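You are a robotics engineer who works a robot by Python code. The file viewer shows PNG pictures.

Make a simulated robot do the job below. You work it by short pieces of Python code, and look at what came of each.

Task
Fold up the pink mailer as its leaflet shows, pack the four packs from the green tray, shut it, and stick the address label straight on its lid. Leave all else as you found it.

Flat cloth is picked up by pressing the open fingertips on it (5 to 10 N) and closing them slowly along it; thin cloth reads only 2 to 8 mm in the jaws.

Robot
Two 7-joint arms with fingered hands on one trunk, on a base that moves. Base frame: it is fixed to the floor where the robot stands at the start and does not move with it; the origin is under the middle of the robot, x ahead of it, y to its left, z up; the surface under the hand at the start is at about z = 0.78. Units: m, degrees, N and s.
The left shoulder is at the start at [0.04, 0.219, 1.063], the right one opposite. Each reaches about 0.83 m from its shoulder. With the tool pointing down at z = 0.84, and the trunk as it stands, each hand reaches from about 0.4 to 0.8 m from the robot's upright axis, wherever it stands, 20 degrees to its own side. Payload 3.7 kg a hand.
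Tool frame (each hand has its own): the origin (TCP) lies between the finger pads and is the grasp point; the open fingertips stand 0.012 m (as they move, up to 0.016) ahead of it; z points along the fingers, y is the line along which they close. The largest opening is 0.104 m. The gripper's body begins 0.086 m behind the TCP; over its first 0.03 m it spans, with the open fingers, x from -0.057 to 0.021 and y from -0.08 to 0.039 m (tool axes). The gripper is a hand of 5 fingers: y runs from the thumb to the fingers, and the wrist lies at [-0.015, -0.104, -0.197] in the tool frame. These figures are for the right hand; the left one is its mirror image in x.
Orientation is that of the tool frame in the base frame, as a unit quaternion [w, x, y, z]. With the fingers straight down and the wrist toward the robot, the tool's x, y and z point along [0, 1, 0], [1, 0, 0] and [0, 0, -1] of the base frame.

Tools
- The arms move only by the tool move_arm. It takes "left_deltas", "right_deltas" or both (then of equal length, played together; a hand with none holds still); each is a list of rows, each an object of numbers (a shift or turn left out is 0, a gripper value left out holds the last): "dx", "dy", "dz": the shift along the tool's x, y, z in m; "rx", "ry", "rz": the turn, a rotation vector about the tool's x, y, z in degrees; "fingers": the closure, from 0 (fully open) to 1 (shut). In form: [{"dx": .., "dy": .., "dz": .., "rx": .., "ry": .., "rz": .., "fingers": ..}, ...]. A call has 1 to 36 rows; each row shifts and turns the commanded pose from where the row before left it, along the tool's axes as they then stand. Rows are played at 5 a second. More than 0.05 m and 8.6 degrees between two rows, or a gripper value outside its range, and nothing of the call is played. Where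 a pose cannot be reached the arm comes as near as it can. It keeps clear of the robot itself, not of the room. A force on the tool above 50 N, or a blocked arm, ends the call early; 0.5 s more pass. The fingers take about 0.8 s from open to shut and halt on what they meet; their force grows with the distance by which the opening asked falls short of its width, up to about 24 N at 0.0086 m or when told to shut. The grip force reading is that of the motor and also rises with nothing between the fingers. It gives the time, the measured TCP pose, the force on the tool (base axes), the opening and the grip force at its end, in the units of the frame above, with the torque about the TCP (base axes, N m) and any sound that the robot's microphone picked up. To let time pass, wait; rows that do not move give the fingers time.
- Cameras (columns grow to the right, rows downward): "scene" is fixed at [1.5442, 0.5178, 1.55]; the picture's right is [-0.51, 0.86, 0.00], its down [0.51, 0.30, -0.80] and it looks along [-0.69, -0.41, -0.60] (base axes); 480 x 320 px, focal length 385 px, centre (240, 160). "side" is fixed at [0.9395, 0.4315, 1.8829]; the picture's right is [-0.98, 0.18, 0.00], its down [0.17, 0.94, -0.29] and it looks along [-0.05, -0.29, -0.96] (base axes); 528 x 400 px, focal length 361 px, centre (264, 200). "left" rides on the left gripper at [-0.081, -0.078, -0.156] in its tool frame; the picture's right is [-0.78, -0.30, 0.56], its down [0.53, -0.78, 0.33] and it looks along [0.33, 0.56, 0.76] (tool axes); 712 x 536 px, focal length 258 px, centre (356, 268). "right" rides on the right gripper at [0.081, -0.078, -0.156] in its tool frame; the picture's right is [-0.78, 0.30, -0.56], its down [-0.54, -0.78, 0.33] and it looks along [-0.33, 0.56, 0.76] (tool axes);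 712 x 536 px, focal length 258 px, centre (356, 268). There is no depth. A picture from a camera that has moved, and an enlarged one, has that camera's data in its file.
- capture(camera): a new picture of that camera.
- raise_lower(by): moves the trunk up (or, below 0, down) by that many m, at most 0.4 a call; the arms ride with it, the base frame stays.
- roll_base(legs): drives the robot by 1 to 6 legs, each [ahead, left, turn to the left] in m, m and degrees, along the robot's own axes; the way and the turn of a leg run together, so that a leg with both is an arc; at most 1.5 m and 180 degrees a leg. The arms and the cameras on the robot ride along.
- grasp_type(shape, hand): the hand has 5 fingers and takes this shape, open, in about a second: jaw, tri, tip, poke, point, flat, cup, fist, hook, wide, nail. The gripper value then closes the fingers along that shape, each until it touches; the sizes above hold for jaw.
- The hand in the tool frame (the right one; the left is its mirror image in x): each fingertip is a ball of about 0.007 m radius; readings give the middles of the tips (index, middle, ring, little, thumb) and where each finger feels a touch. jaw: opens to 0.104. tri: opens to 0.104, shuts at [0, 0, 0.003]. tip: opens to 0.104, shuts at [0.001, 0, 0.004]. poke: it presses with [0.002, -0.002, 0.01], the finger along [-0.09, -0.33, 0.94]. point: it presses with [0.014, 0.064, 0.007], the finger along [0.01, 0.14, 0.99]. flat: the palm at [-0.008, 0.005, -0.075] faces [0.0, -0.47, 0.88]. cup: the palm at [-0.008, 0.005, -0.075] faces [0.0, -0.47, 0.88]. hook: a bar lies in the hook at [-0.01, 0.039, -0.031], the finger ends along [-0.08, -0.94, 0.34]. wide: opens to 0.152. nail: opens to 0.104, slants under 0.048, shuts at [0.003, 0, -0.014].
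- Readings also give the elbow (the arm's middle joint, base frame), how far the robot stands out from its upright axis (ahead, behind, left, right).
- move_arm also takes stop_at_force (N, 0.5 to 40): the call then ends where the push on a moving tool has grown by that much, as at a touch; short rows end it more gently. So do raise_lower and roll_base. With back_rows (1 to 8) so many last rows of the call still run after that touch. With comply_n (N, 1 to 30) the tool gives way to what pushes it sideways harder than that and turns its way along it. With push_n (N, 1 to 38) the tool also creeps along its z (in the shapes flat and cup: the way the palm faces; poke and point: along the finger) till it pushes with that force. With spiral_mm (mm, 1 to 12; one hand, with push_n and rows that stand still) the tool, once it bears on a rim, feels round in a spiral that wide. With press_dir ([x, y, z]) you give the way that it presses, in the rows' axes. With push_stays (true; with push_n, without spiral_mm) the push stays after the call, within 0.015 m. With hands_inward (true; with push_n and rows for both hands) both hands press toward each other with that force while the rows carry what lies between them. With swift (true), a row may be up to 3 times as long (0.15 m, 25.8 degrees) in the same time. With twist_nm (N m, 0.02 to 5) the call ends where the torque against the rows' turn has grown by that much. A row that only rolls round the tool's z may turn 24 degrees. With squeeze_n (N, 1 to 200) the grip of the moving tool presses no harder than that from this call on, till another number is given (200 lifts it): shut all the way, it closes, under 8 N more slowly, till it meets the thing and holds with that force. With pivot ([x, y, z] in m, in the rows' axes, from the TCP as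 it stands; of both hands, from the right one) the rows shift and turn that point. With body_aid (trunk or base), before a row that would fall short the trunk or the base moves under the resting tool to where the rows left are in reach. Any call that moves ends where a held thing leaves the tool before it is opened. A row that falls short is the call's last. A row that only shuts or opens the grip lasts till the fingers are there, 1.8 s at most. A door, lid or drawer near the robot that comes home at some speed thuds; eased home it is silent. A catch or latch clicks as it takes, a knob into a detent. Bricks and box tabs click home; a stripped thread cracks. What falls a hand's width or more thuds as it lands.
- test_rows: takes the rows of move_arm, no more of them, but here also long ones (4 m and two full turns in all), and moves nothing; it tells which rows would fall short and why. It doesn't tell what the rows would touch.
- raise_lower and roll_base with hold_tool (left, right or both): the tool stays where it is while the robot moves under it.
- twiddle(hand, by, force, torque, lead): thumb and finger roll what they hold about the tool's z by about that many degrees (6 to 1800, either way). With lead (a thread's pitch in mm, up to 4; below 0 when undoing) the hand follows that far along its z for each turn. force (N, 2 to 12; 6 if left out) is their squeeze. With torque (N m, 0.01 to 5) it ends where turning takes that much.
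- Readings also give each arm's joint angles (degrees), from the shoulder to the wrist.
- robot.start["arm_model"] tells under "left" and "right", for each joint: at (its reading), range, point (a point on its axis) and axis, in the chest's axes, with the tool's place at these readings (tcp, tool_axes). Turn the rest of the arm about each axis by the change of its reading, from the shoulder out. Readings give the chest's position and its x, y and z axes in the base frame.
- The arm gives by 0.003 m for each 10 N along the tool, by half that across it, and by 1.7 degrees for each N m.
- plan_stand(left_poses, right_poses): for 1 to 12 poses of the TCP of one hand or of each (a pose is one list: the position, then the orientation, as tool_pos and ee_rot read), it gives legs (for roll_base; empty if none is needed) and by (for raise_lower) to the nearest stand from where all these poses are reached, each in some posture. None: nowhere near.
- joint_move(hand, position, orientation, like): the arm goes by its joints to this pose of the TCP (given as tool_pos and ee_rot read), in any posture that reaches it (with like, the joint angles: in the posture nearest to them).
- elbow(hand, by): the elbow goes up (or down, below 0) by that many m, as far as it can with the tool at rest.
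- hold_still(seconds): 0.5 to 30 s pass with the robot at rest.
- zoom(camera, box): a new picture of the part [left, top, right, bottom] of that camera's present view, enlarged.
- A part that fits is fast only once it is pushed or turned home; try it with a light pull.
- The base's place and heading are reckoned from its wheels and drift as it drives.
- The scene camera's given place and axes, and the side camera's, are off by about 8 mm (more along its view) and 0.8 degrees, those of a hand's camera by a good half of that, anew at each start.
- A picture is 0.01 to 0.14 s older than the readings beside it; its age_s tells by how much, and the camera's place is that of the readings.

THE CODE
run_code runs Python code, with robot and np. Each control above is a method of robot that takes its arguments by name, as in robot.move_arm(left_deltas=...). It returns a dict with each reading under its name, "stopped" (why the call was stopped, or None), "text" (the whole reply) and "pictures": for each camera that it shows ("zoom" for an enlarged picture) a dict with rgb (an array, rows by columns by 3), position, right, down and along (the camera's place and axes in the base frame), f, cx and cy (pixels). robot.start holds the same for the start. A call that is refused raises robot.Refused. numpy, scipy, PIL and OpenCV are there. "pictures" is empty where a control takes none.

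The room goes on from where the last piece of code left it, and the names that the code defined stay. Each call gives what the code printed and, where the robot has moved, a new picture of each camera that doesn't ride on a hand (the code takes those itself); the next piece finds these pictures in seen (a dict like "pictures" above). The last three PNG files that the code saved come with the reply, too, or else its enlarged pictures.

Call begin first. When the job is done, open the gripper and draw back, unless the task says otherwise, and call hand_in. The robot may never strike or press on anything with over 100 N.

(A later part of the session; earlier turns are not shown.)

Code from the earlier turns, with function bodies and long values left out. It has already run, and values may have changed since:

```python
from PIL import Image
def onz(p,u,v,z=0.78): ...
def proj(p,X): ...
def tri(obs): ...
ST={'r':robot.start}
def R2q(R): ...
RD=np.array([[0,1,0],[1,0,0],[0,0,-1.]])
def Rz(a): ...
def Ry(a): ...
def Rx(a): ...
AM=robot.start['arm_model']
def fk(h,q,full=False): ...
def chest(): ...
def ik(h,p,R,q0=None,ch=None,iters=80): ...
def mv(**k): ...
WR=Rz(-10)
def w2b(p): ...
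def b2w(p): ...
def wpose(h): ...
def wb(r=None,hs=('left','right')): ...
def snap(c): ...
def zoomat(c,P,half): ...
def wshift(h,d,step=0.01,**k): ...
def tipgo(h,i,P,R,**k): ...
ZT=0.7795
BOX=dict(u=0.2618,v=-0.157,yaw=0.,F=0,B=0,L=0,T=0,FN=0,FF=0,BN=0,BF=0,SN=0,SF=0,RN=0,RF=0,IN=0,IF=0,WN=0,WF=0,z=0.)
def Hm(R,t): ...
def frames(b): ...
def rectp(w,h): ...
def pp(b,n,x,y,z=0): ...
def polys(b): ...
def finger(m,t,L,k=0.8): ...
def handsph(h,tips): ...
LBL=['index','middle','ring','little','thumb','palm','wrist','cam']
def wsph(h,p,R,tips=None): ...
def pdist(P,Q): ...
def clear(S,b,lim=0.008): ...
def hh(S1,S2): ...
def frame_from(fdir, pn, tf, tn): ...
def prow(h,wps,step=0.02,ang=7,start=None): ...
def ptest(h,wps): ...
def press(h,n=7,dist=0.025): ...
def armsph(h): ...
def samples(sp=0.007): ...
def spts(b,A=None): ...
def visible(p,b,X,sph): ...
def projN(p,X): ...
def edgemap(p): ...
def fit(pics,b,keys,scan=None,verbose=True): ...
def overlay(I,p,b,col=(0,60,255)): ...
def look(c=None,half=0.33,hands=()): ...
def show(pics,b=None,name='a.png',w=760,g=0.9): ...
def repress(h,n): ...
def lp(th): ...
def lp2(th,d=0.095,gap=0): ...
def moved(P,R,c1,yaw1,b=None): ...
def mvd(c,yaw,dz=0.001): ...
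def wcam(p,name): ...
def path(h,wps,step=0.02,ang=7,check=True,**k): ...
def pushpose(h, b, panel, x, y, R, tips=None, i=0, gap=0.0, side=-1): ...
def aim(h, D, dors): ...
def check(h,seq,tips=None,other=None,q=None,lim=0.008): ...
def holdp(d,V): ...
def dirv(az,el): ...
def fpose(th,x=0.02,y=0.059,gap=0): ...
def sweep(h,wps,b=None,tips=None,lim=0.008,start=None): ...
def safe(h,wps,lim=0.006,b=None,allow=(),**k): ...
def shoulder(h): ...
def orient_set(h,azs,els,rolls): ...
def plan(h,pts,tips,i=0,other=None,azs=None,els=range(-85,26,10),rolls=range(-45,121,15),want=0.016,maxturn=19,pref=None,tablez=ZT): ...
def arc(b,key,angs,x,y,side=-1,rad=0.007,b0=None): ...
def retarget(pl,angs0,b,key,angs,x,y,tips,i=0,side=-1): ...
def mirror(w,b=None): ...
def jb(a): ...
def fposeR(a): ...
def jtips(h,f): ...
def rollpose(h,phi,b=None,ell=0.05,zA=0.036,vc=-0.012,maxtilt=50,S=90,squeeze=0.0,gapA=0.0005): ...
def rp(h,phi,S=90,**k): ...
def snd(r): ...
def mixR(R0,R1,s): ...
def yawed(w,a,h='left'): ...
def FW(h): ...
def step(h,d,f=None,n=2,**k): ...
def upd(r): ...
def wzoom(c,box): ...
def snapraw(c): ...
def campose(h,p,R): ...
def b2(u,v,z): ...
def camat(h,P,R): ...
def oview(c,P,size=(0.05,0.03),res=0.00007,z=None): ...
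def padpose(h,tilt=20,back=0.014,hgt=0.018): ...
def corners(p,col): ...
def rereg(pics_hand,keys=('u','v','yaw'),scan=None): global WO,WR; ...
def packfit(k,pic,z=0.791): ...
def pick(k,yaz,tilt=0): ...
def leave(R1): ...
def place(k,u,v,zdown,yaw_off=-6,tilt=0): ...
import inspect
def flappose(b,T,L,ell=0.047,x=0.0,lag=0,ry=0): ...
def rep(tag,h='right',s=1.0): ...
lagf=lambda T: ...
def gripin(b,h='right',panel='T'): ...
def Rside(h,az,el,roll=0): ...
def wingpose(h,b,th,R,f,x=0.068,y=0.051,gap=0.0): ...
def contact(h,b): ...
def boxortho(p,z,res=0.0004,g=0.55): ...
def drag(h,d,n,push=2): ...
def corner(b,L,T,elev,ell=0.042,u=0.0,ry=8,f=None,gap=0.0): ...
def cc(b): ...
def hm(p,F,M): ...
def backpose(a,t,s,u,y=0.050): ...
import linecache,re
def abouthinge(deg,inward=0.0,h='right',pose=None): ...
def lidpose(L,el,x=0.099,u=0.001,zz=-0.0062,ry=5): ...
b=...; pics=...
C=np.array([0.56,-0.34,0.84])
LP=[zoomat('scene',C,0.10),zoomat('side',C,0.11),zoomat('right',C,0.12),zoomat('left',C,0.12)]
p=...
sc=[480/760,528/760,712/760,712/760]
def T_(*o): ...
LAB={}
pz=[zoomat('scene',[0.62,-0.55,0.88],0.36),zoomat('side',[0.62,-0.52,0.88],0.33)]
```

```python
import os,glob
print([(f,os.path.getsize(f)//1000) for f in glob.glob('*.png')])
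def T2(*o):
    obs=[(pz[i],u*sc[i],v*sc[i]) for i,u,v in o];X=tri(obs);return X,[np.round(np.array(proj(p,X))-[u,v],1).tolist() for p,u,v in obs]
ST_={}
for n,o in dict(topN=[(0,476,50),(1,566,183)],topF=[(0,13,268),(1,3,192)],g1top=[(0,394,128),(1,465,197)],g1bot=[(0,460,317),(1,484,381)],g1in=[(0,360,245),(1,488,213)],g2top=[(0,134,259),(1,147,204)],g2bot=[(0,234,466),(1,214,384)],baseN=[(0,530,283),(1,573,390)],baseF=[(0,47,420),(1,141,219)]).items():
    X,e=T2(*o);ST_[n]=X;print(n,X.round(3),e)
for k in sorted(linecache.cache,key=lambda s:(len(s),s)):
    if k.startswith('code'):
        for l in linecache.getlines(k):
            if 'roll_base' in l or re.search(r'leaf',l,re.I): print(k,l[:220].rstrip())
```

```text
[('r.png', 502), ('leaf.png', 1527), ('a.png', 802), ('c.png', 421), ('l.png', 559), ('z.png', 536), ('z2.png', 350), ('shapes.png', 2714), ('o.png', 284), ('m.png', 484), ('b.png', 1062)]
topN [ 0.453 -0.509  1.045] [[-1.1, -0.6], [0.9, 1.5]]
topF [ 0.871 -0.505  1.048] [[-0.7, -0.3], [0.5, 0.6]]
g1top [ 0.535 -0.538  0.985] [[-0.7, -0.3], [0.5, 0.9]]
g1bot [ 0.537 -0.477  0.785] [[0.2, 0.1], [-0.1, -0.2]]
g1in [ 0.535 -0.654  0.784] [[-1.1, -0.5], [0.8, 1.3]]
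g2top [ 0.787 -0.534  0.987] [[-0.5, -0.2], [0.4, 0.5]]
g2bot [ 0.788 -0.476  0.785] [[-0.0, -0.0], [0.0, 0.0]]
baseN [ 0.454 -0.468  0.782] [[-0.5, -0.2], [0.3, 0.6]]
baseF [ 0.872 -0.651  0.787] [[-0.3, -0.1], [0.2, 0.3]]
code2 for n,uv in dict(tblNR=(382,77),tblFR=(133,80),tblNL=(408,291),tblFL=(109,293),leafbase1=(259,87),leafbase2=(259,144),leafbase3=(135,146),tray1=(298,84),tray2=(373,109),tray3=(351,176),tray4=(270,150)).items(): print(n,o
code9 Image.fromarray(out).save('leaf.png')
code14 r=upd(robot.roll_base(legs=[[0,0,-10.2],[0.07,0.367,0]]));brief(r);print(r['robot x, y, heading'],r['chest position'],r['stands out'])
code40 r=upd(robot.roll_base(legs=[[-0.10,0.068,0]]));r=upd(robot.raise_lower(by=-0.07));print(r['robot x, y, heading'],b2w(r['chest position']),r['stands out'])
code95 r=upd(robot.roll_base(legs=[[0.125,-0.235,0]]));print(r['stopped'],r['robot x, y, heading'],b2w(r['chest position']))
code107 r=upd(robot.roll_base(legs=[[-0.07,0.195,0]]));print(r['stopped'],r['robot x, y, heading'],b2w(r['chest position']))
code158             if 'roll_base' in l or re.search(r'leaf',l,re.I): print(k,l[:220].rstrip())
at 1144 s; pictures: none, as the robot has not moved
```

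```python
Image.open('leaf.png').save('a.png');print(os.getcwd())
show([snap('side')],None,'b.png',w=1400,g=0.9)
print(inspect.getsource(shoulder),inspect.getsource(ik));r=ST['r'];print(r['robot x, y, heading'],b2w(r['chest position']),r['stands out'],shoulder('left'),shoulder('right'))
```

```text
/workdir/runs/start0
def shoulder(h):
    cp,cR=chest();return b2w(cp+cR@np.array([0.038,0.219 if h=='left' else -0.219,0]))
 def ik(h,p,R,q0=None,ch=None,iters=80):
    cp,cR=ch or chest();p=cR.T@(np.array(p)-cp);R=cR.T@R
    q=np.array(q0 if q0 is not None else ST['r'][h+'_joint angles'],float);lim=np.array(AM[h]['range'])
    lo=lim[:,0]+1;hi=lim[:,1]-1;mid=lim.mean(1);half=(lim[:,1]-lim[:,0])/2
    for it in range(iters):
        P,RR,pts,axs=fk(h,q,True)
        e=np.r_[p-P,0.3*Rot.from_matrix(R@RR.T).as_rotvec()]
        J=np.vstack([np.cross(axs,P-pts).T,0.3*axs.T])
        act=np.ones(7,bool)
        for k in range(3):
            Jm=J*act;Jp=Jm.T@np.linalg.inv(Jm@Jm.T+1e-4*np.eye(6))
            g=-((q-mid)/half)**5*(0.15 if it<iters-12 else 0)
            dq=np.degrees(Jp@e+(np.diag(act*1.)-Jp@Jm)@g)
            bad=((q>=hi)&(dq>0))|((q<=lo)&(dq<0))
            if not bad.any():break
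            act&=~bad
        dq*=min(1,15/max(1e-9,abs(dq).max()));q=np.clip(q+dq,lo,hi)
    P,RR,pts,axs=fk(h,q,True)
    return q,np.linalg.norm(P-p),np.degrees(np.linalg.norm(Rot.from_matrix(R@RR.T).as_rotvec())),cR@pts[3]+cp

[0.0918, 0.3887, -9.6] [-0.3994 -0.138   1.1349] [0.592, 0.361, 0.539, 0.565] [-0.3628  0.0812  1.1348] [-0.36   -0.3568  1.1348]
at 1144 s; pictures: a.png, b.png
```

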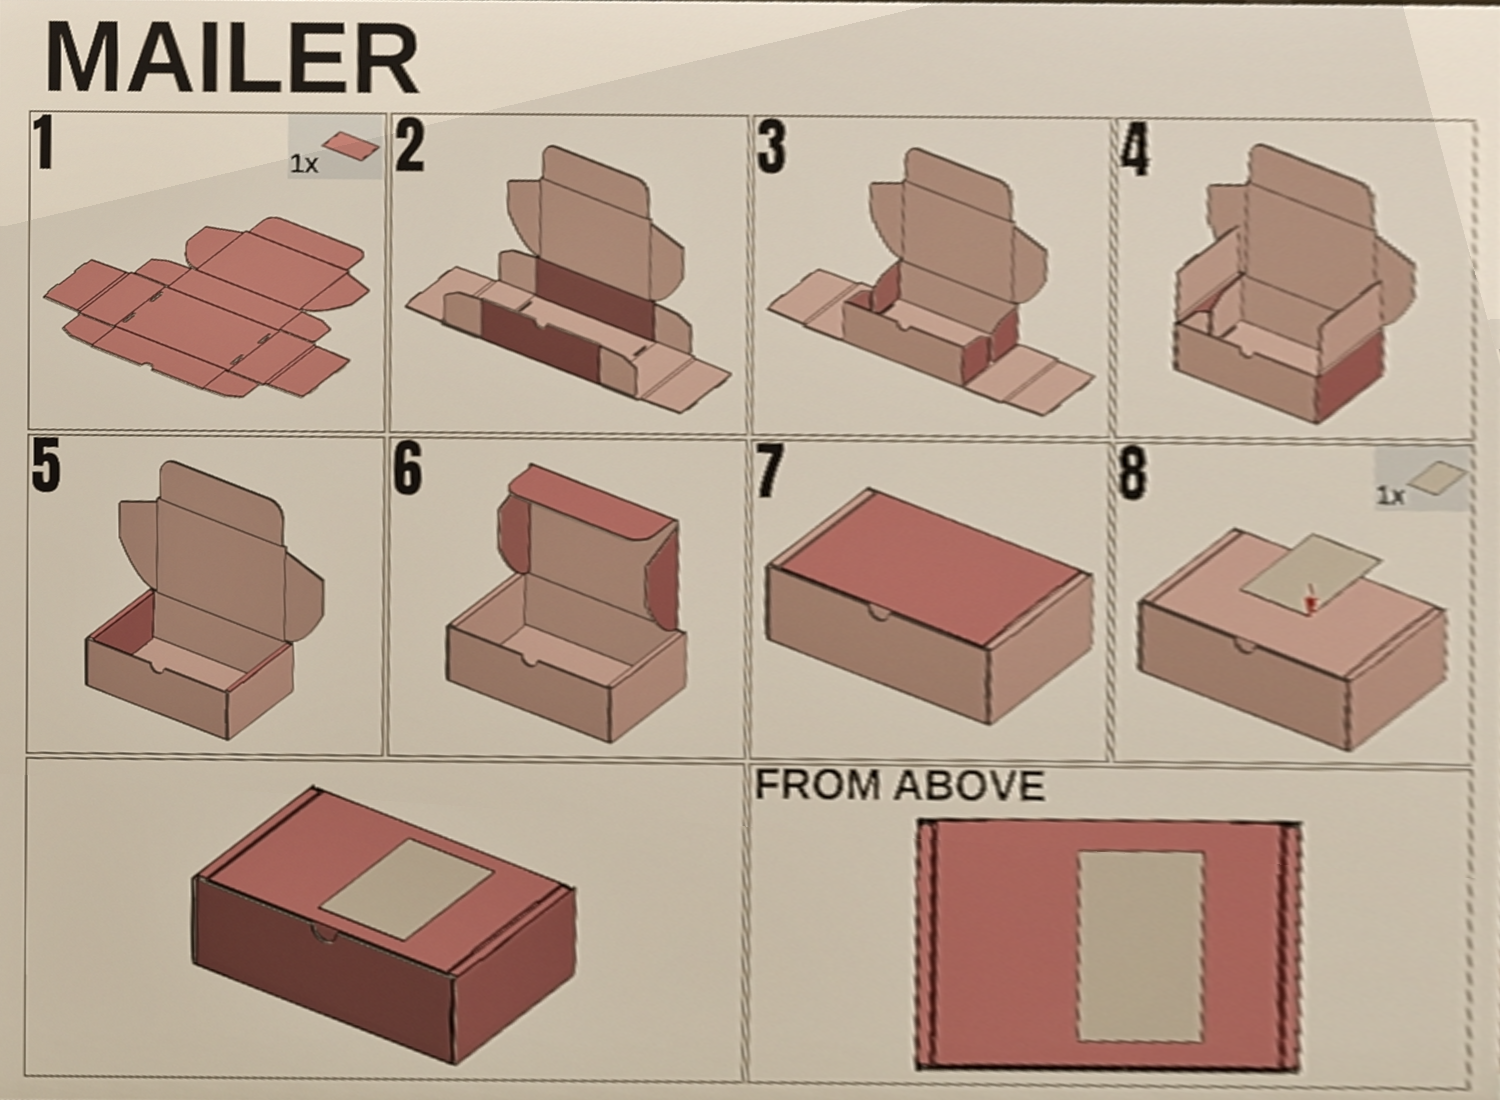

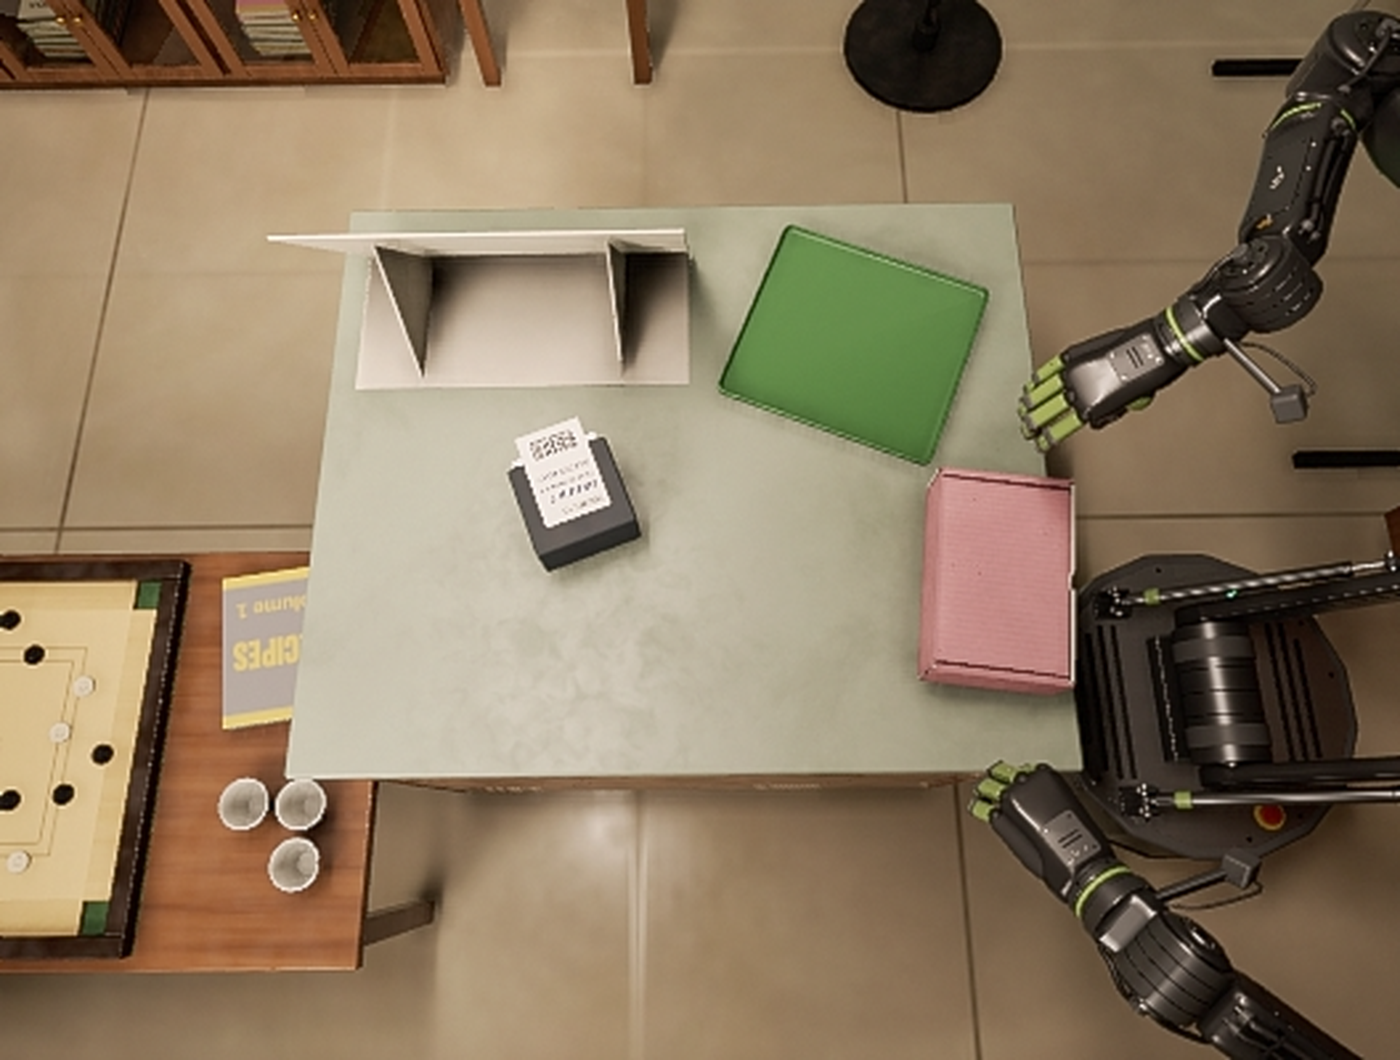

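```python
ps=snap('side');k=528/1400
for n,(u,v) in dict(lamp=(922,45),lampedge=(922,110),leg1=(490,85),leg2=(643,83),rack1=(1213,67),rack2=(1295,460),cab=(1385,515),books=(445,82),tblbase=(1010,778)).items(): print(n,onz(ps,u*k,v*k,0.0).round(2))
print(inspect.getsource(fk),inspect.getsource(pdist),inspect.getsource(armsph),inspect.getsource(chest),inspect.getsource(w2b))
r=upd(robot.grasp_type(shape='tip',hand='left'));TT={}
for f in(0.0,0.5,0.7,0.8,0.9,1.0):
    r=mv(left_deltas=[dict(fingers=f),{},{}]);TT[f]=np.array(r['left_fingertips']);print(f,r['left_finger_gap'],r['left_grip_force'],TT[f].tolist())
    if f in(0.7,1.0): TT[f,'pic']=zoomat('scene',wpose('left')[0]+[0,0,0.04],0.13),zoomat('left',wpose('left')[0],0.08)
show(list(TT[0.7,'pic'])+list(TT[1.0,'pic']),None,'a.png',g=0.7)
```

```text
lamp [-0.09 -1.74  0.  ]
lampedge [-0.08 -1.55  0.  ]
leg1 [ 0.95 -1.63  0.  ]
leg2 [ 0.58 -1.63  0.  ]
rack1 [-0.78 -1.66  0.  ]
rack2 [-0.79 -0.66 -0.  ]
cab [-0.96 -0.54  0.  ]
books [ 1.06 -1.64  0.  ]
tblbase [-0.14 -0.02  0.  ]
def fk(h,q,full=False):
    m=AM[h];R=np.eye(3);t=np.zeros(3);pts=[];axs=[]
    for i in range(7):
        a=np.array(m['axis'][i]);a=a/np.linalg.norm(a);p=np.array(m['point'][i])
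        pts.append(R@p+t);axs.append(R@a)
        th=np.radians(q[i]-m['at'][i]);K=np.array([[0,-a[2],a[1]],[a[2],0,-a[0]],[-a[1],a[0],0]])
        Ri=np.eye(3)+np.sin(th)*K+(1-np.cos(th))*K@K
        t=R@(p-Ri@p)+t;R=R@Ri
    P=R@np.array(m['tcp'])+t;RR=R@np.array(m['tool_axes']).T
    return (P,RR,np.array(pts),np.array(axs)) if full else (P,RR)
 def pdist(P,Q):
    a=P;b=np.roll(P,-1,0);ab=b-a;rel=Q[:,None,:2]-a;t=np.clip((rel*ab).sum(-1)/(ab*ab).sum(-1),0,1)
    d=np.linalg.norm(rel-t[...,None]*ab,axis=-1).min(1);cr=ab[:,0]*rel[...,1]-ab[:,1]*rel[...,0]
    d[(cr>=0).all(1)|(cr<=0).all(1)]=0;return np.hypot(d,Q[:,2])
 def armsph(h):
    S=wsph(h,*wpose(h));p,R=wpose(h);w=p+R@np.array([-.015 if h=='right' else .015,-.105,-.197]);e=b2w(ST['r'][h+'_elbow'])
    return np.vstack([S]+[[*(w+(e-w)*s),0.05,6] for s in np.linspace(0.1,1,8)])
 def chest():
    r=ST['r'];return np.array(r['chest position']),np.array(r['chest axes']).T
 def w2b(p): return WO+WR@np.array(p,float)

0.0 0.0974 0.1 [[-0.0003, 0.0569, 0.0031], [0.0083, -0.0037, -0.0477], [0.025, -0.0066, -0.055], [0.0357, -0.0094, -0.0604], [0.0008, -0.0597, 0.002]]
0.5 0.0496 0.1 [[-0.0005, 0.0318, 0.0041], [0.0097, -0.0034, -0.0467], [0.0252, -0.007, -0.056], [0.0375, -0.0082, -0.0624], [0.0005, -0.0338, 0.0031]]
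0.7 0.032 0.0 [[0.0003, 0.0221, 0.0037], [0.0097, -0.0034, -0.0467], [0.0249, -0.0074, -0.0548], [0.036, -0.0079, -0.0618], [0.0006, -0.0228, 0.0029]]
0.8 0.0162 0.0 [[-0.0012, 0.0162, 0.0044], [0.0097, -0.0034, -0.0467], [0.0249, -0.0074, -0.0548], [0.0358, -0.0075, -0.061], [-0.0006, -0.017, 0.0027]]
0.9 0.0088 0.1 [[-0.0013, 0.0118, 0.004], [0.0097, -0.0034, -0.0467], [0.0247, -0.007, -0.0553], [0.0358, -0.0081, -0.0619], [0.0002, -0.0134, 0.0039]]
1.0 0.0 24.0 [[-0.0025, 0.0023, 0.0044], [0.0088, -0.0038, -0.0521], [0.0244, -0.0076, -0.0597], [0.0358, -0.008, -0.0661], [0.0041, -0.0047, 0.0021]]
at 1153 s; pictures: scene, side, a.png
```

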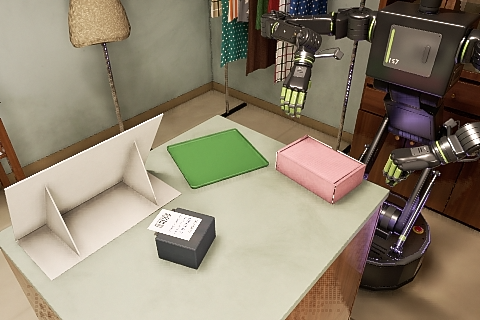

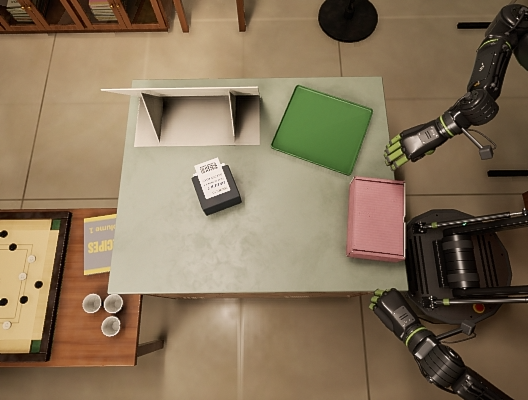

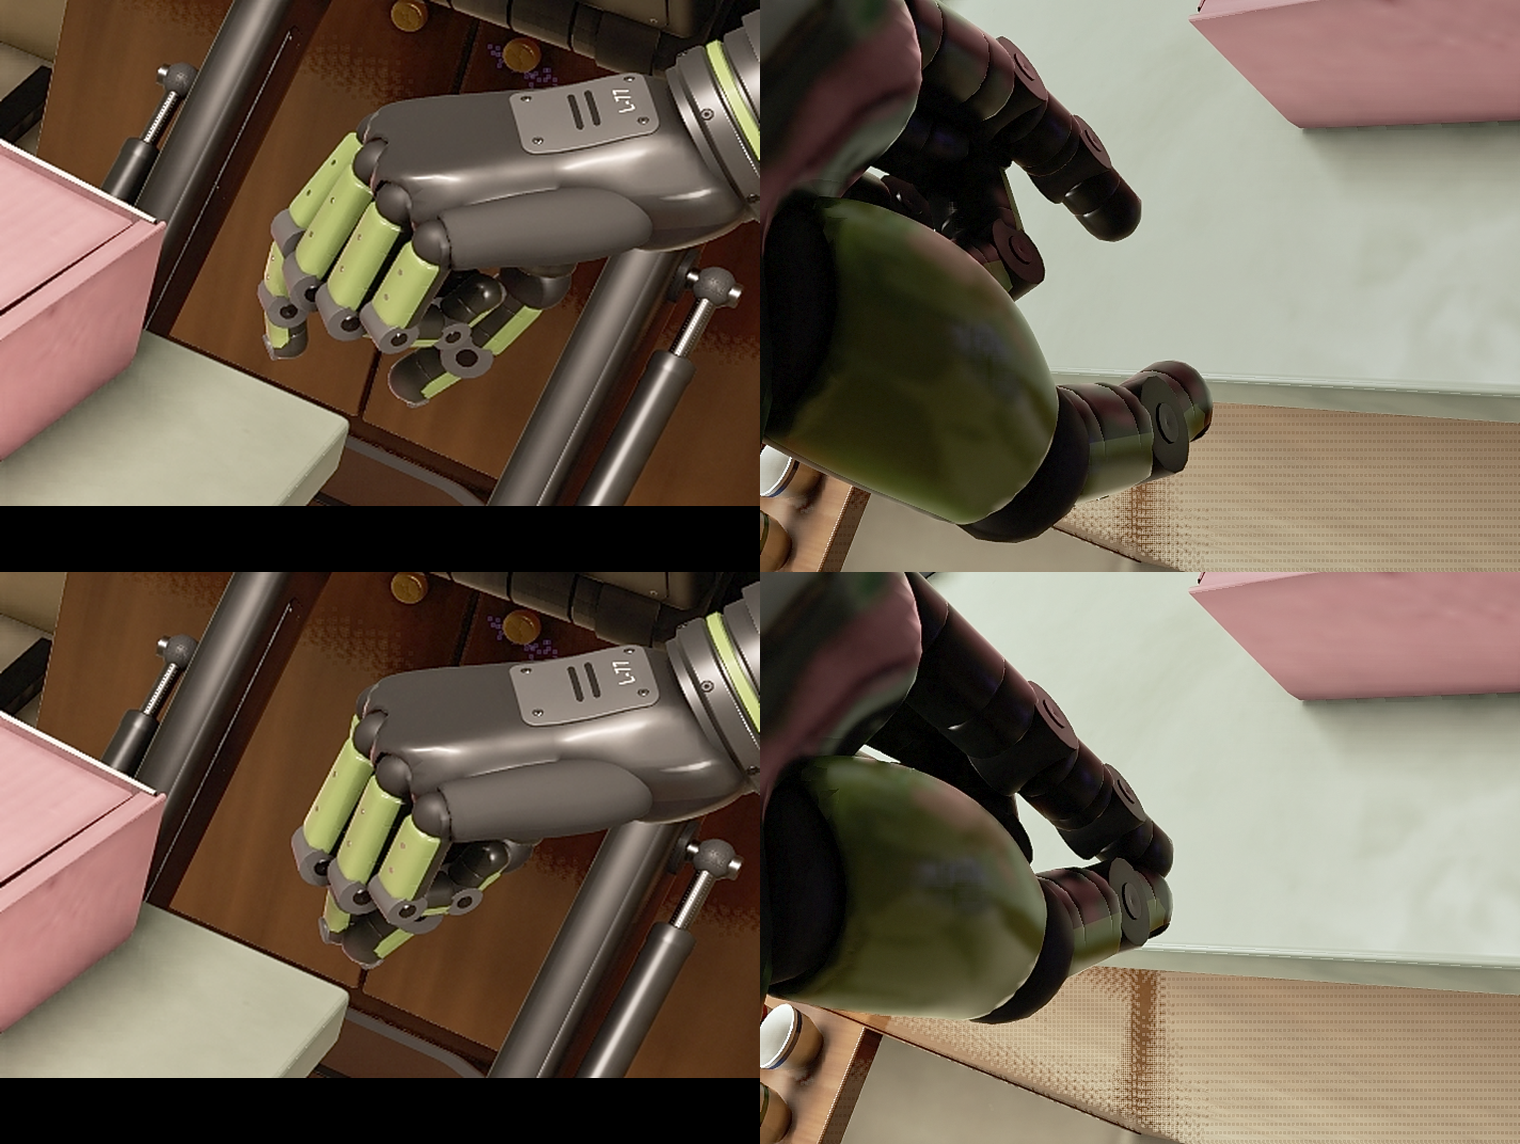

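```python
r=mv(left_deltas=[dict(fingers=0.7),{},{}],squeeze_n=4)
r=mv(left_deltas=[dict(fingers=1.0),{},{},{},{}],squeeze_n=4);print('tip sq4',r['left_finger_gap'],r['left_grip_force'],r['left_fingertips'])
r=upd(robot.grasp_type(shape='tri',hand='left'));T3={}
for f in(0.0,0.5,0.7,0.8,0.9,0.96,1.0):
    r=mv(left_deltas=[dict(fingers=f),{},{},{}],squeeze_n=6);T3[f]=np.array(r['left_fingertips']);print(f,r['left_finger_gap'],r['left_grip_force'],T3[f].tolist())
    if f in(0.8,1.0): TT[f,'pic']=zoomat('scene',wpose('left')[0]+[0,0,0.04],0.13),zoomat('left',wpose('left')[0],0.08)
show(list(TT[0.8,'pic'])+list(TT[1.0,'pic']),None,'a.png',g=0.6)
r=mv(left_deltas=[dict(fingers=0.75),{},{}])
```

```text
tip sq4 0.0002 3.4 [[-0.0007, 0.0038, 0.0041], [0.0087, -0.0043, -0.0553], [0.0252, -0.0068, -0.0618], [0.0356, -0.0061, -0.0682], [0.0003, -0.0071, 0.0027]]
0.0 0.0974 0.1 [[-0.0088, 0.054, 0.0041], [0.0092, 0.0585, 0.0034], [0.0249, -0.0079, -0.0553], [0.036, -0.0083, -0.0619], [0.0005, -0.0595, 0.0006]]
0.5 0.0521 0.1 [[-0.0075, 0.0336, 0.0038], [0.009, 0.0333, 0.0038], [0.0249, -0.0069, -0.0552], [0.0357, -0.0082, -0.0615], [-0.0005, -0.0336, 0.0031]]
0.7 0.0293 0.2 [[-0.0084, 0.0207, 0.003], [0.009, 0.024, 0.003], [0.0249, -0.0069, -0.0552], [0.036, -0.0079, -0.0624], [0.0, -0.0242, 0.0021]]
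0.8 0.0198 0.0 [[-0.0087, 0.0169, 0.004], [0.0091, 0.0175, 0.0036], [0.0249, -0.0069, -0.0552], [0.036, -0.0079, -0.0624], [0.0003, -0.0188, 0.0028]]
0.9 0.0098 0.1 [[-0.0089, 0.0121, 0.0043], [0.0092, 0.0117, 0.0039], [0.0249, -0.0069, -0.0552], [0.0361, -0.0085, -0.061], [0.0, -0.0129, 0.0033]]
0.96 0.0059 0.1 [[-0.0084, 0.0097, 0.0037], [0.009, 0.0089, 0.0043], [0.0253, -0.0077, -0.0565], [0.0368, -0.008, -0.0613], [0.0001, -0.01, 0.003]]
1.0 0.0 5.8 [[-0.0086, 0.0036, 0.0045], [0.0089, 0.0026, 0.0024], [0.025, -0.0039, -0.0647], [0.0375, -0.005, -0.0712], [-0.0001, -0.0048, 0.0026]]
at 1175 s; pictures: scene, side, a.png
```

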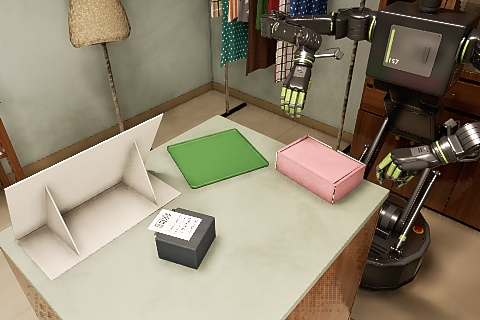

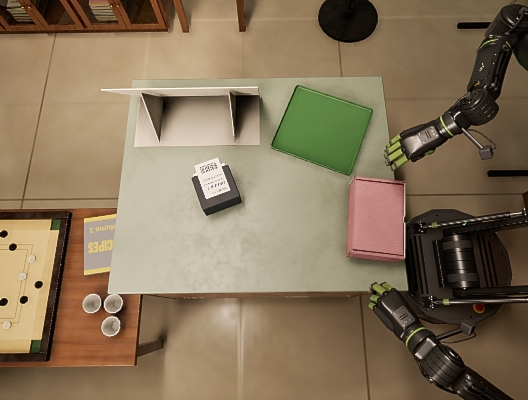

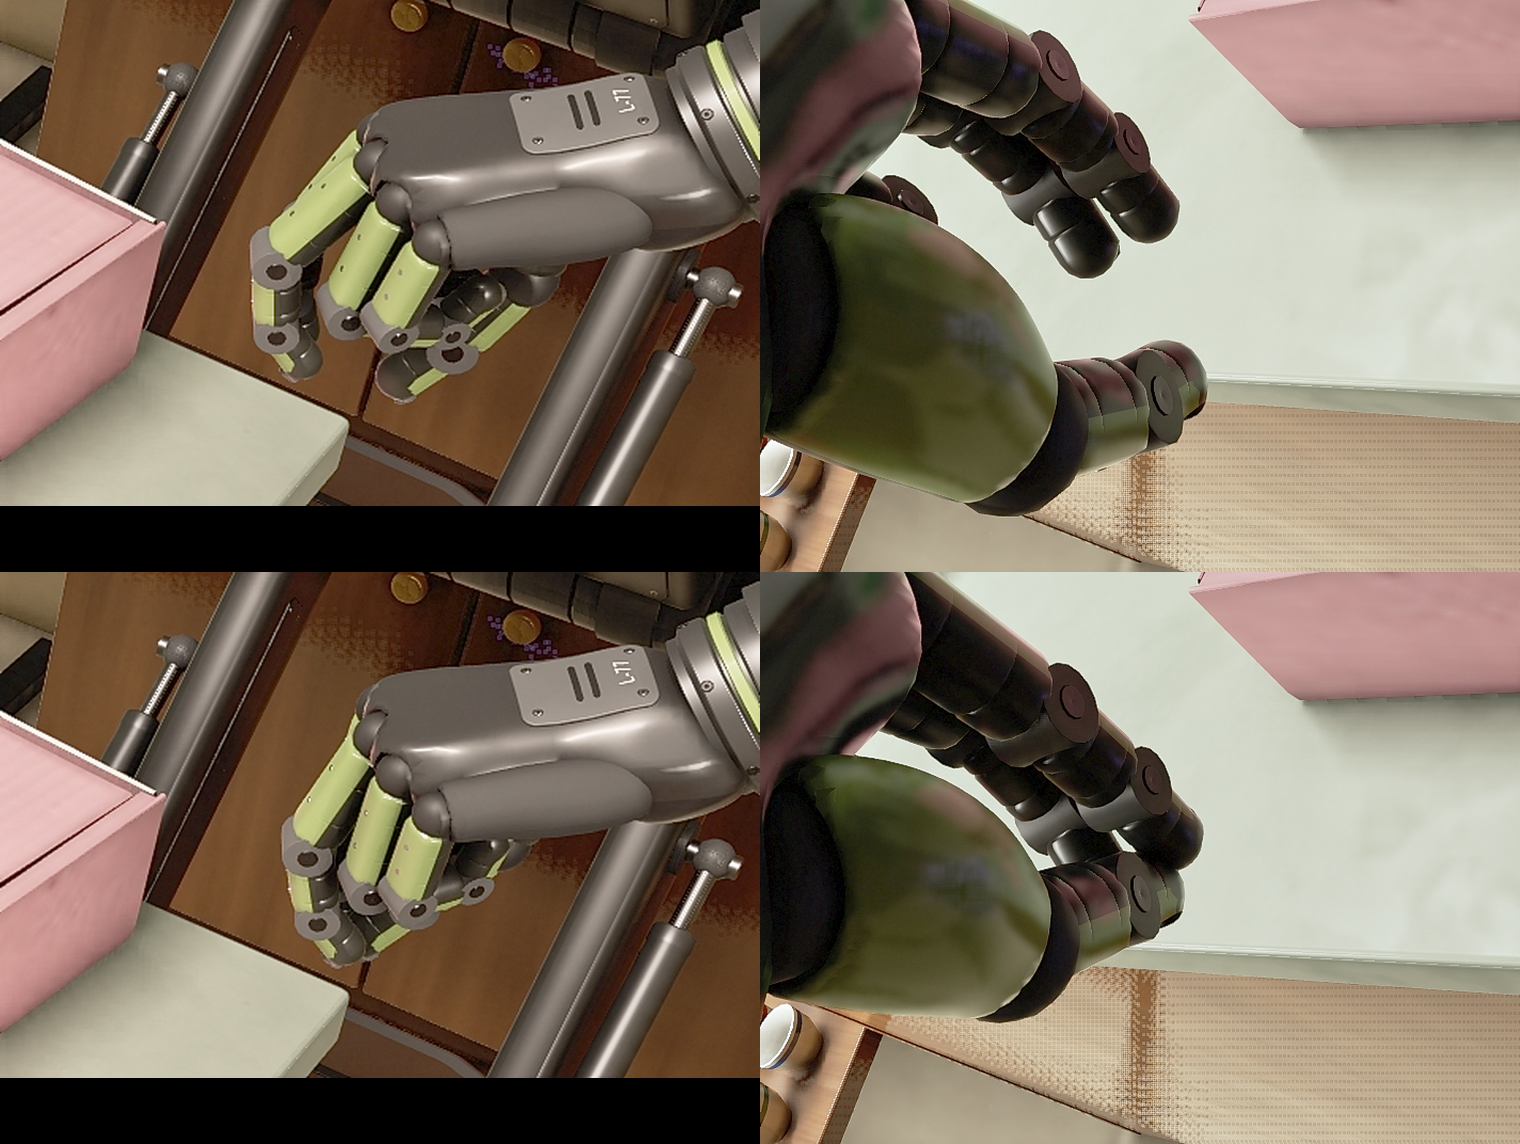

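```python
r=upd(robot.grasp_type(shape='jaw',hand='left'));r=mv(left_deltas=[dict(fingers=0.75),{},{}],squeeze_n=200)
def poly3(pts):
    pts=np.array(pts,float);x=pts[1]-pts[0];x/=np.linalg.norm(x);z=np.cross(x,pts[2]-pts[0]);z/=np.linalg.norm(z);R=np.c_[x,np.cross(z,x),z];return pts[0],R,((pts-pts[0])@R)[:,:2]
OBS=dict(board=poly3([[.452,-.665,.78],[.872,-.662,.78],[.872,-.505,1.048],[.452,-.509,1.046]]),g1=poly3([[.536,-.476,.785],[.535,-.538,.986],[.535,-.655,.784]]),g2=poly3([[.788,-.476,.785],[.787,-.534,.987],[.787,-.652,.784]]),
 lbase=poly3([[.453,-.467,.784],[.872,-.464,.784],[.872,-.66,.784],[.453,-.66,.784]]),tray=poly3([[.165,-.355,.795],[.42,-.45,.795],[.325,-.69,.795],[.07,-.585,.795]]),table=poly3([[.015,-.73,ZT],[.9,-.73,ZT],[.9,.012,ZT],[.015,.012,ZT]]))
LABF=dict(A=LAB['A']*[1,1,0]+[0,0,0.856],az=21.1)
def lab2(x,y,z=0): return LABF['A']+Rz(LABF['az'])@np.array([x,y,z])
def boxd(S,lo,hi):
    Q=(S[:,:3]-LABF['A'])@Rz(LABF['az']);return np.linalg.norm(np.maximum(0,np.maximum(lo-Q,Q-hi)),axis=1)-S[:,3]
for n in('dA','dB','dD','bar1','bar2','bar3'): print(n,((LAB[n]-LABF['A'])@Rz(21.1)).round(4))
def oclear(S,lim=0.03):
    out={}
    for n,(o,R,P) in OBS.items():
        d=pdist(P,(S[:,:3]-o)@R)-S[:,3]-0.002;i=d.argmin()
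        if d[i]<lim: out[n]=(LBL[int(S[i,4])],round(d[i]*1000))
    for n,lo,hi in(('disp',[-0.022,0.032,-0.08],[0.098,0.143,0]),('bar',[-0.012,0.0245,-0.004],[0.088,0.032,0])):
        d=boxd(S,np.array(lo),np.array(hi));i=d.argmin()
        if d[i]<lim: out[n]=(LBL[int(S[i,4])],round(d[i]*1000,1))
    return out
def Rup(az,el=0,roll=0):
    z=dirv(az,el);y=dirv(az,el-90);return np.c_[np.cross(y,z),y,z]@Rz(roll)
def grasp(skew,xl=0.016,yl=0.0175):
    R=Rup(LABF['az']+skew);return lab2(xl,yl)-R@[-0.006,0,0.004],R
def armS(h,q,ch):
    P,RR,pts,axs=fk(h,q,True);pw=np.array([b2w(ch[0]+ch[1]@x) for x in pts]);s,e,w=pw[1],pw[3],pw[5]
    return np.array([[*(w+(e-w)*t),0.05,6] for t in np.linspace(0,1,9)]+[[*(e+(s-e)*t),0.06,6] for t in np.linspace(0,1,6)]),e
rng=np.random.default_rng(0);lim_=np.array(AM['left']['range'])
def sols(h,p,R,ch,n=14):
    out=[]
    for k in range(n):
        q,e,ea,el=ik(h,w2b(p),WR@R,rng.uniform(lim_[:,0]*0.8,lim_[:,1]*0.8),ch)
        if e<1e-3 and ea<0.5 and not any(abs(q-x).max()<12 for x in out): out.append(q)
    return out
for sk in(6,9,12): print(sk,oclear(wsph('left',*grasp(sk),jtips('left',0.8))))
pG,RG=grasp(8)
for U_,V_,hd,cz in((0.12,-1.05,0,1.135),(0.05,-1.05,10,1.135),(0.15,-1.05,25,1.135),(-0.30,-0.62,-55,1.1),(-0.30,-0.7,-45,1.1)):
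    ch=(w2b([U_,V_,cz]),WR@Rz(hd));print('base',U_,V_,hd)
    for q in sols('left',pG,RG,ch):
        S,e=armS('left',q,ch);print('   ',q.round().astype(int).tolist(),'elbow',e.round(2),oclear(S,0.05))
```

```text
dA [-0.0216  0.0333 -0.0032]
dB [ 0.0964  0.0333 -0.0003]
dD [-0.0207  0.1407 -0.0007]
bar1 [-0.0116  0.0247  0.0003]
bar2 [0.0873 0.0245 0.0006]
bar3 [-0.0117  0.0321  0.0001]
6 {'g1': ('palm', 23), 'table': ('middle', 24), 'disp': ('index', np.float64(7.7)), 'bar': ('index', np.float64(7.4))}
9 {'board': ('wrist', 21), 'g1': ('palm', 20), 'table': ('middle', 24), 'disp': ('index', np.float64(7.7)), 'bar': ('index', np.float64(7.4))}
12 {'board': ('wrist', 12), 'g1': ('palm', 17), 'table': ('middle', 24), 'disp': ('index', np.float64(7.7)), 'bar': ('index', np.float64(7.4))}
base 0.12 -1.05 0
    [-8, 49, 23, 87, -144, 46, 16] elbow [ 0.15 -0.59  0.93] {'board': ('wrist', 19)}
    [-17, 85, -11, 87, 25, -24, -104] elbow [ 0.17 -0.52  1.1 ] {'board': ('wrist', 19)}
    [-16, 65, 12, 87, -143, 36, 38] elbow [ 0.14 -0.54  1.  ] {'board': ('wrist', 19)}
    [-46, 101, 0, 87, 0, -20, -59] elbow [ 0.22 -0.52  1.16] {'board': ('wrist', 19)}
    [50, 89, -83, 87, 19, -22, -92] elbow [ 0.18 -0.51  1.12] {'board': ('wrist', 19)}
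    [36, 89, -69, 87, 19, -22, -93] elbow [ 0.18 -0.51  1.12] {'board': ('wrist', 19)}
    [85, 14, 119, 87, 155, 61, -105] elbow [ 0.46 -0.74  1.1 ] {'board': ('wrist', -32)}
base 0.05 -1.05 10
    [61, 1, 79, 64, -15, -52, 120] elbow [ 0.32 -0.76  0.99] {'board': ('wrist', 1)}
    [62, 61, -81, 64, 42, -26, -127] elbow [ 0.15 -0.54  1.06] {'board': ('wrist', 19)}
    [62, 61, -80, 64, -138, 26, 53] elbow [ 0.15 -0.54  1.06] {'board': ('wrist', 19)}
    [80, 2, 112, 64, 150, 44, -86] elbow [ 0.35 -0.74  1.08] {'board': ('wrist', -5)}
    [48, 58, -56, 64, -139, 31, 41] elbow [ 0.14 -0.55  1.02] {'board': ('wrist', 19)}
    [42, 55, -43, 64, -141, 35, 34] elbow [ 0.14 -0.55  1.  ] {'board': ('wrist', 19)}
base 0.15 -1.05 25
    [49, 52, -57, 73, -141, 34, 36] elbow [ 0.14 -0.55  1.01] {'board': ('wrist', 19)}
    [75, 55, -100, 73, 36, -24, -116] elbow [ 0.16 -0.53  1.08] {'board': ('wrist', 19)}
    [76, -14, 101, 73, -24, -54, 94] elbow [ 0.39 -0.76  1.05] {'board': ('wrist', -15)}
    [48, -8, 54, 73, -3, -61, 129] elbow [ 0.32 -0.76  0.93] {'board': ('wrist', 2)}
    [84, -11, 116, 73, 151, 50, -97] elbow [ 0.39 -0.74  1.09] {'board': ('wrist', -15)}
base -0.3 -0.62 -55
    [63, 27, 91, 62, 124, 36, -9] elbow [ 0.17 -0.63  0.98] {'board': ('wrist', 19)}
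    [100, 40, 133, 62, -24, -2, 76] elbow [ 0.21 -0.59  1.13] {'board': ('wrist', 18)}
    [16, 84, -37, 62, -144, 52, 89] elbow [ 0.17 -0.37  1.06] {'board': ('wrist', 19)}
    [39, 86, -64, 62, -141, 51, 92] elbow [ 0.18 -0.37  1.07] {'board': ('wrist', 19)}
    [53, 86, -80, 62, -140, 50, 93] elbow [ 0.18 -0.37  1.08] {'board': ('wrist', 19)}
    [92, 35, 124, 62, -73, -10, 140] elbow [ 0.2  -0.62  1.1 ] {'board': ('wrist', 18)}
    [59, 86, -87, 62, 40, -50, -87] elbow [ 0.18 -0.37  1.08] {'board': ('wrist', 19)}
    [0, 79, -12, 62, 30, -56, -97] elbow [ 0.17 -0.36  1.04] {'board': ('wrist', 19)}
base -0.3 -0.7 -45
    [97, 39, 139, 51, 43, 3, 3] elbow [ 0.2  -0.59  1.11] {'board': ('wrist', 19)}
    [99, 41, 143, 51, -32, 2, 73] elbow [ 0.2  -0.58  1.12] {'board': ('wrist', 19)}
    [68, 27, 92, 51, 120, 32, -12] elbow [ 0.18 -0.64  1.  ] {'board': ('wrist', 19)}
    [98, 41, 142, 51, -5, 2, 48] elbow [ 0.2  -0.58  1.12] {'board': ('wrist', 19)}
    [80, 29, 110, 51, 105, 21, -21] elbow [ 0.19 -0.64  1.05] {'board': ('wrist', 19)}
    [60, 76, -81, 51, -139, 44, 81] elbow [ 0.16 -0.42  1.06] {'board': ('wrist', 19)}
    [32, 71, -33, 51, 28, -50, -111] elbow [ 0.14 -0.41  1.01] {'board': ('wrist', 19)}
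    [81, 30, 112, 51, -76, -20, 158] elbow [ 0.19 -0.63  1.05] {'board': ('wrist', 19)}
    [69, 76, -95, 51, -137, 43, 83] elbow [ 0.16 -0.42  1.07] {'board': ('wrist', 19)}
at 1178 s; pictures: scene, side
```

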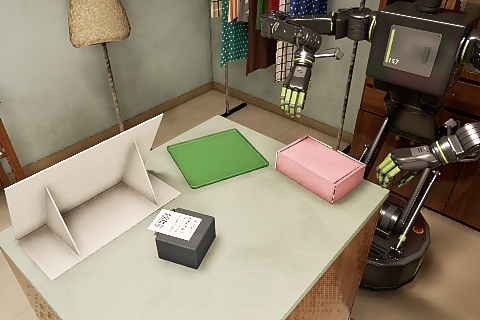

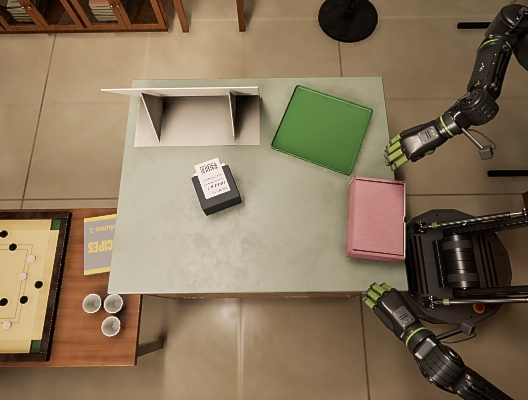

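```python
def lidframe(b):
    F=frames(b)['L'];R=np.c_[F[:3,0],-F[:3,1],-F[:3,2]];return pp(b,'L',0,0.0725,-0.0015),R   # x right, y back, z up; origin lid centre (top face)
def labelpose(b,phi,gap=0.0,du=0.020,dv=0.0):
    o,R=lidframe(b);Rl=R@Ry(phi);return o+R@[du+0.038,dv-0.057,gap]-Rl@[0.076,0,0],Rl     # corner A and axes
GR=(Rz(LABF['az']).T@(pG-LABF['A']),Rz(LABF['az']).T@RG)
def toolfor(A,Rl): return A+Rl@GR[0],Rl@GR[1]
for phi in(22,26,30,34):
    p,R=toolfor(*labelpose(BOX,phi));print(phi,p.round(3),[clear(wsph('left',p,R,jtips('left',f)),BOX,0.02) for f in(1.0,0.88)])
p,R=toolfor(*labelpose(BOX,30))
for U_,V_,hd,cz in((-0.40,-0.2,0,1.135),(-0.38,-0.2,-25,1.135),(-0.40,0.0,-30,1.135),(-0.36,0.05,-40,1.135)):
    ch=(w2b([U_,V_,cz]),WR@Rz(hd));print('base',U_,V_,hd)
    for q0 in([59,86,-87,62,40,-50,-87],[70,60,-70,100,60,-80,-120],[70,60,-70,100,-120,80,60]):
        q,e,ea,el=ik('left',w2b(p),WR@R,q0,ch);print('   ',q.round().astype(int).tolist(),round(e,4),round(ea,1))
```

```text
22 [ 0.059 -0.195  0.874] [['F:middle:8', 'F:ring:-8', 'F:little:6', 'F:palm:18', 'L:index:3', 'L:middle:-9', 'L:ring:-4', 'L:little:14', 'T:middle:3', 'T:ring:-4', 'T:little:14'], ['F:middle:8', 'F:ring:-8', 'F:little:5', 'F:palm:18', 'L:index:2', 'L:middle:-9', 'L:ring:-4', 'L:little:14', 'T:middle:3', 'T:ring:-4', 'T:little:14']]
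26 [ 0.059 -0.196  0.878] [['F:middle:10', 'F:ring:-2', 'F:little:9', 'L:index:8', 'L:middle:-2', 'L:ring:1', 'L:little:17', 'T:middle:5', 'T:ring:1', 'T:little:17'], ['F:middle:10', 'F:ring:-2', 'F:little:8', 'L:index:7', 'L:middle:-2', 'L:ring:1', 'L:little:17', 'T:middle:5', 'T:ring:1', 'T:little:17']]
30 [ 0.059 -0.199  0.882] [['F:middle:13', 'F:ring:3', 'F:little:13', 'L:index:13', 'L:middle:5', 'L:ring:7', 'T:middle:10', 'T:ring:7'], ['F:middle:13', 'F:ring:3', 'F:little:12', 'L:index:12', 'L:middle:4', 'L:ring:6', 'T:middle:9', 'T:ring:6']]
34 [ 0.058 -0.201  0.886] [['F:middle:17', 'F:ring:8', 'F:little:17', 'L:index:17', 'L:middle:10', 'L:ring:12', 'T:middle:15', 'T:ring:12'], ['F:middle:16', 'F:ring:7', 'F:little:16', 'L:index:16', 'L:middle:9', 'L:ring:11', 'T:middle:15', 'T:ring:11']]
base -0.4 -0.2 0
    [120, 15, -146, 114, 83, -13, -171] 0.0218 6.9
    [120, 15, -146, 114, 83, -13, -171] 0.0218 6.9
    [76, 36, -85, 105, -98, 66, -24] 0.0 0.0
base -0.38 -0.2 -25
    [123, 61, -146, 133, 71, -38, -171] 0.0096 2.2
    [123, 61, -146, 133, 71, -38, -171] 0.0096 2.2
    [61, 73, -73, 130, -106, 63, -9] 0.0 0.0
base -0.4 0.0 -30
    [90, 40, -104, 110, 74, -56, -166] 0.0 0.0
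    [91, 40, -104, 110, 74, -55, -166] 0.0 0.0
    [77, 41, -87, 110, -111, 66, 10] 0.0 0.0
base -0.36 0.05 -40
    [88, 43, -101, 117, 66, -61, -151] 0.0 0.0
    [89, 43, -102, 117, 66, -61, -151] 0.0 0.0
    [77, 44, -88, 117, -117, 69, 25] 0.0 0.0
at 1178 s; pictures: none, as the robot has not moved
```

```python
AX0=b2w(ST['r']['chest position']);HD0=ST['r']['robot x, y, heading'][2]-np.degrees(np.arctan2(WR[1,0],WR[0,0]));print(AX0,HD0)
AX1=np.array([-0.31,-0.62,AX0[2]]);HD1=-50
ppre,Rpre=np.array([0.35,-0.33,0.97]),Rup(25)
ch=(w2b(AX1),WR@Rz(HD1));q,e,ea,el=ik('left',w2b(ppre),WR@Rpre,[53,86,-80,62,-140,50,93],ch);print(q.round(),e,ea,b2w(el))
Q=Rz(HD0-HD1);pnow,Rnow=AX0+Q@(ppre-AX1),Q@Rpre;print(pnow)
p,R=wpose('right');r=path('right',[(np.array([0.02,-0.36,0.98]),Rz(10)@RD@Rx(-35))],step=0.03)
r=upd(robot.elbow(hand='right',by=-0.15));print(b2w(r['right_elbow']),r['stands out'])
p,R=wpose('left');r=path('left',[(np.array([0.10,0.12,1.0]),R),(np.array([0.03,0.38,1.03]),Rz(0)@RD@Rx(-30))],step=0.035,ang=8);wb()
r=upd(robot.joint_move(hand='left',position=w2b(pnow).tolist(),orientation=R2q(WR@Rnow),like=[float(x) for x in q]));wb();print(b2w(r['left_elbow']),r['stands out'])
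```

```text
[-0.3994 -0.138   1.1349] 0.3999999999999986
[  57.  122.  -86.  126. -150.   65.  109.] 2.498001805406602e-16 4.5656595551959594e-14 [ 0.0134 -0.2317  1.2195]
[-0.2022  0.5554  0.97  ]
Traceback (most recent call last):
  File "code164", line 6, in <module>
    p,R=wpose('right');r=path('right',[(np.array([0.02,-0.36,0.98]),Rz(10)@RD@Rx(-35))],step=0.03)
                         ~~~~^^^^^^^^^^^^^^^^^^^^^^^^^^^^^^^^^^^^^^^^^^^^^^^^^^^^^^^^^^^^^^^^^^^^^
  File "code41", line 6, in path
    if 'short' in t: raise RuntimeError('NOT RUN '+t)
                     ^^^^^^^^^^^^^^^^^^^^^^^^^^^^^^^^
RuntimeError: NOT RUN right hand would fall short: row 3, 4 (row 3: joint 4 at its end (1 is at the shoulder); short by 0.006 m and 3.0 degrees; the last pose is in reach with the trunk moved by -0.2 m; with body_aid the robot looks for a place from which the rows are in reach)
at 1178 s; pictures: scene, side
```

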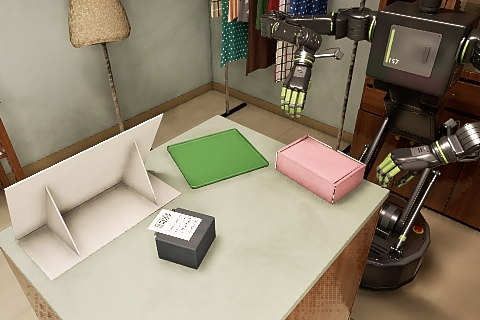

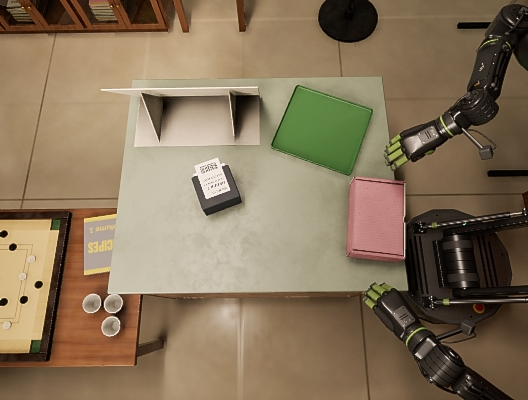

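```python
ppre,Rpre=np.array([0.40,-0.31,0.97]),Rup(18)
ch=(w2b(AX1),WR@Rz(HD1));q,e,ea,el=ik('left',w2b(ppre),WR@Rpre,[53,86,-80,62,-140,50,93],ch);print(q.round(),e,ea,b2w(el))
pnow,Rnow=AX0+Q@(ppre-AX1),Q@Rpre;print(pnow)
p,R=wpose('right');r=path('right',[(np.array([0.11,-0.37,0.97]),Rz(5)@RD@Rx(-35))],step=0.03)
r=upd(robot.elbow(hand='right',by=-0.15));print(b2w(r['right_elbow']),r['stands out'])
p,R=wpose('left');r=path('left',[(np.array([0.12,0.12,1.0]),R),(np.array([0.08,0.42,1.03]),Rz(15)@RD@Rx(-25))],step=0.035,ang=8);wb()
show([snap('left')],None,'a.png',w=900)
```

```text
[  67.  122.  -92.  115. -149.   52.   94.] 3.608224830031759e-16 1.9795504323545333e-14 [ 0.0053 -0.2218  1.1952]
[-0.1857  0.6066  0.97  ]
[-0.2663 -0.5878  0.9321] [0.597, 0.365, 0.54, 0.529]
t 1184.2 stopped: None
  left [0.0788 0.4228 1.033 ] y [0.88 0.24 0.42] z [ 0.4   0.11 -0.91] F [ 0.4 -0.5 -0.1] gap 0.0254 grip 0.1 J [64, 99, -59, 104, 64, -38, 35]
  right [ 0.1098 -0.3683  0.9712] y [0.82 0.08 0.57] z [ 0.57  0.05 -0.82] F [-0.  -0.9  0.3] gap 0.0513 grip 0.1 J [21, 48, -18, 133, 17, -66, 42]
at 1184 s; pictures: scene, side, a.png
```

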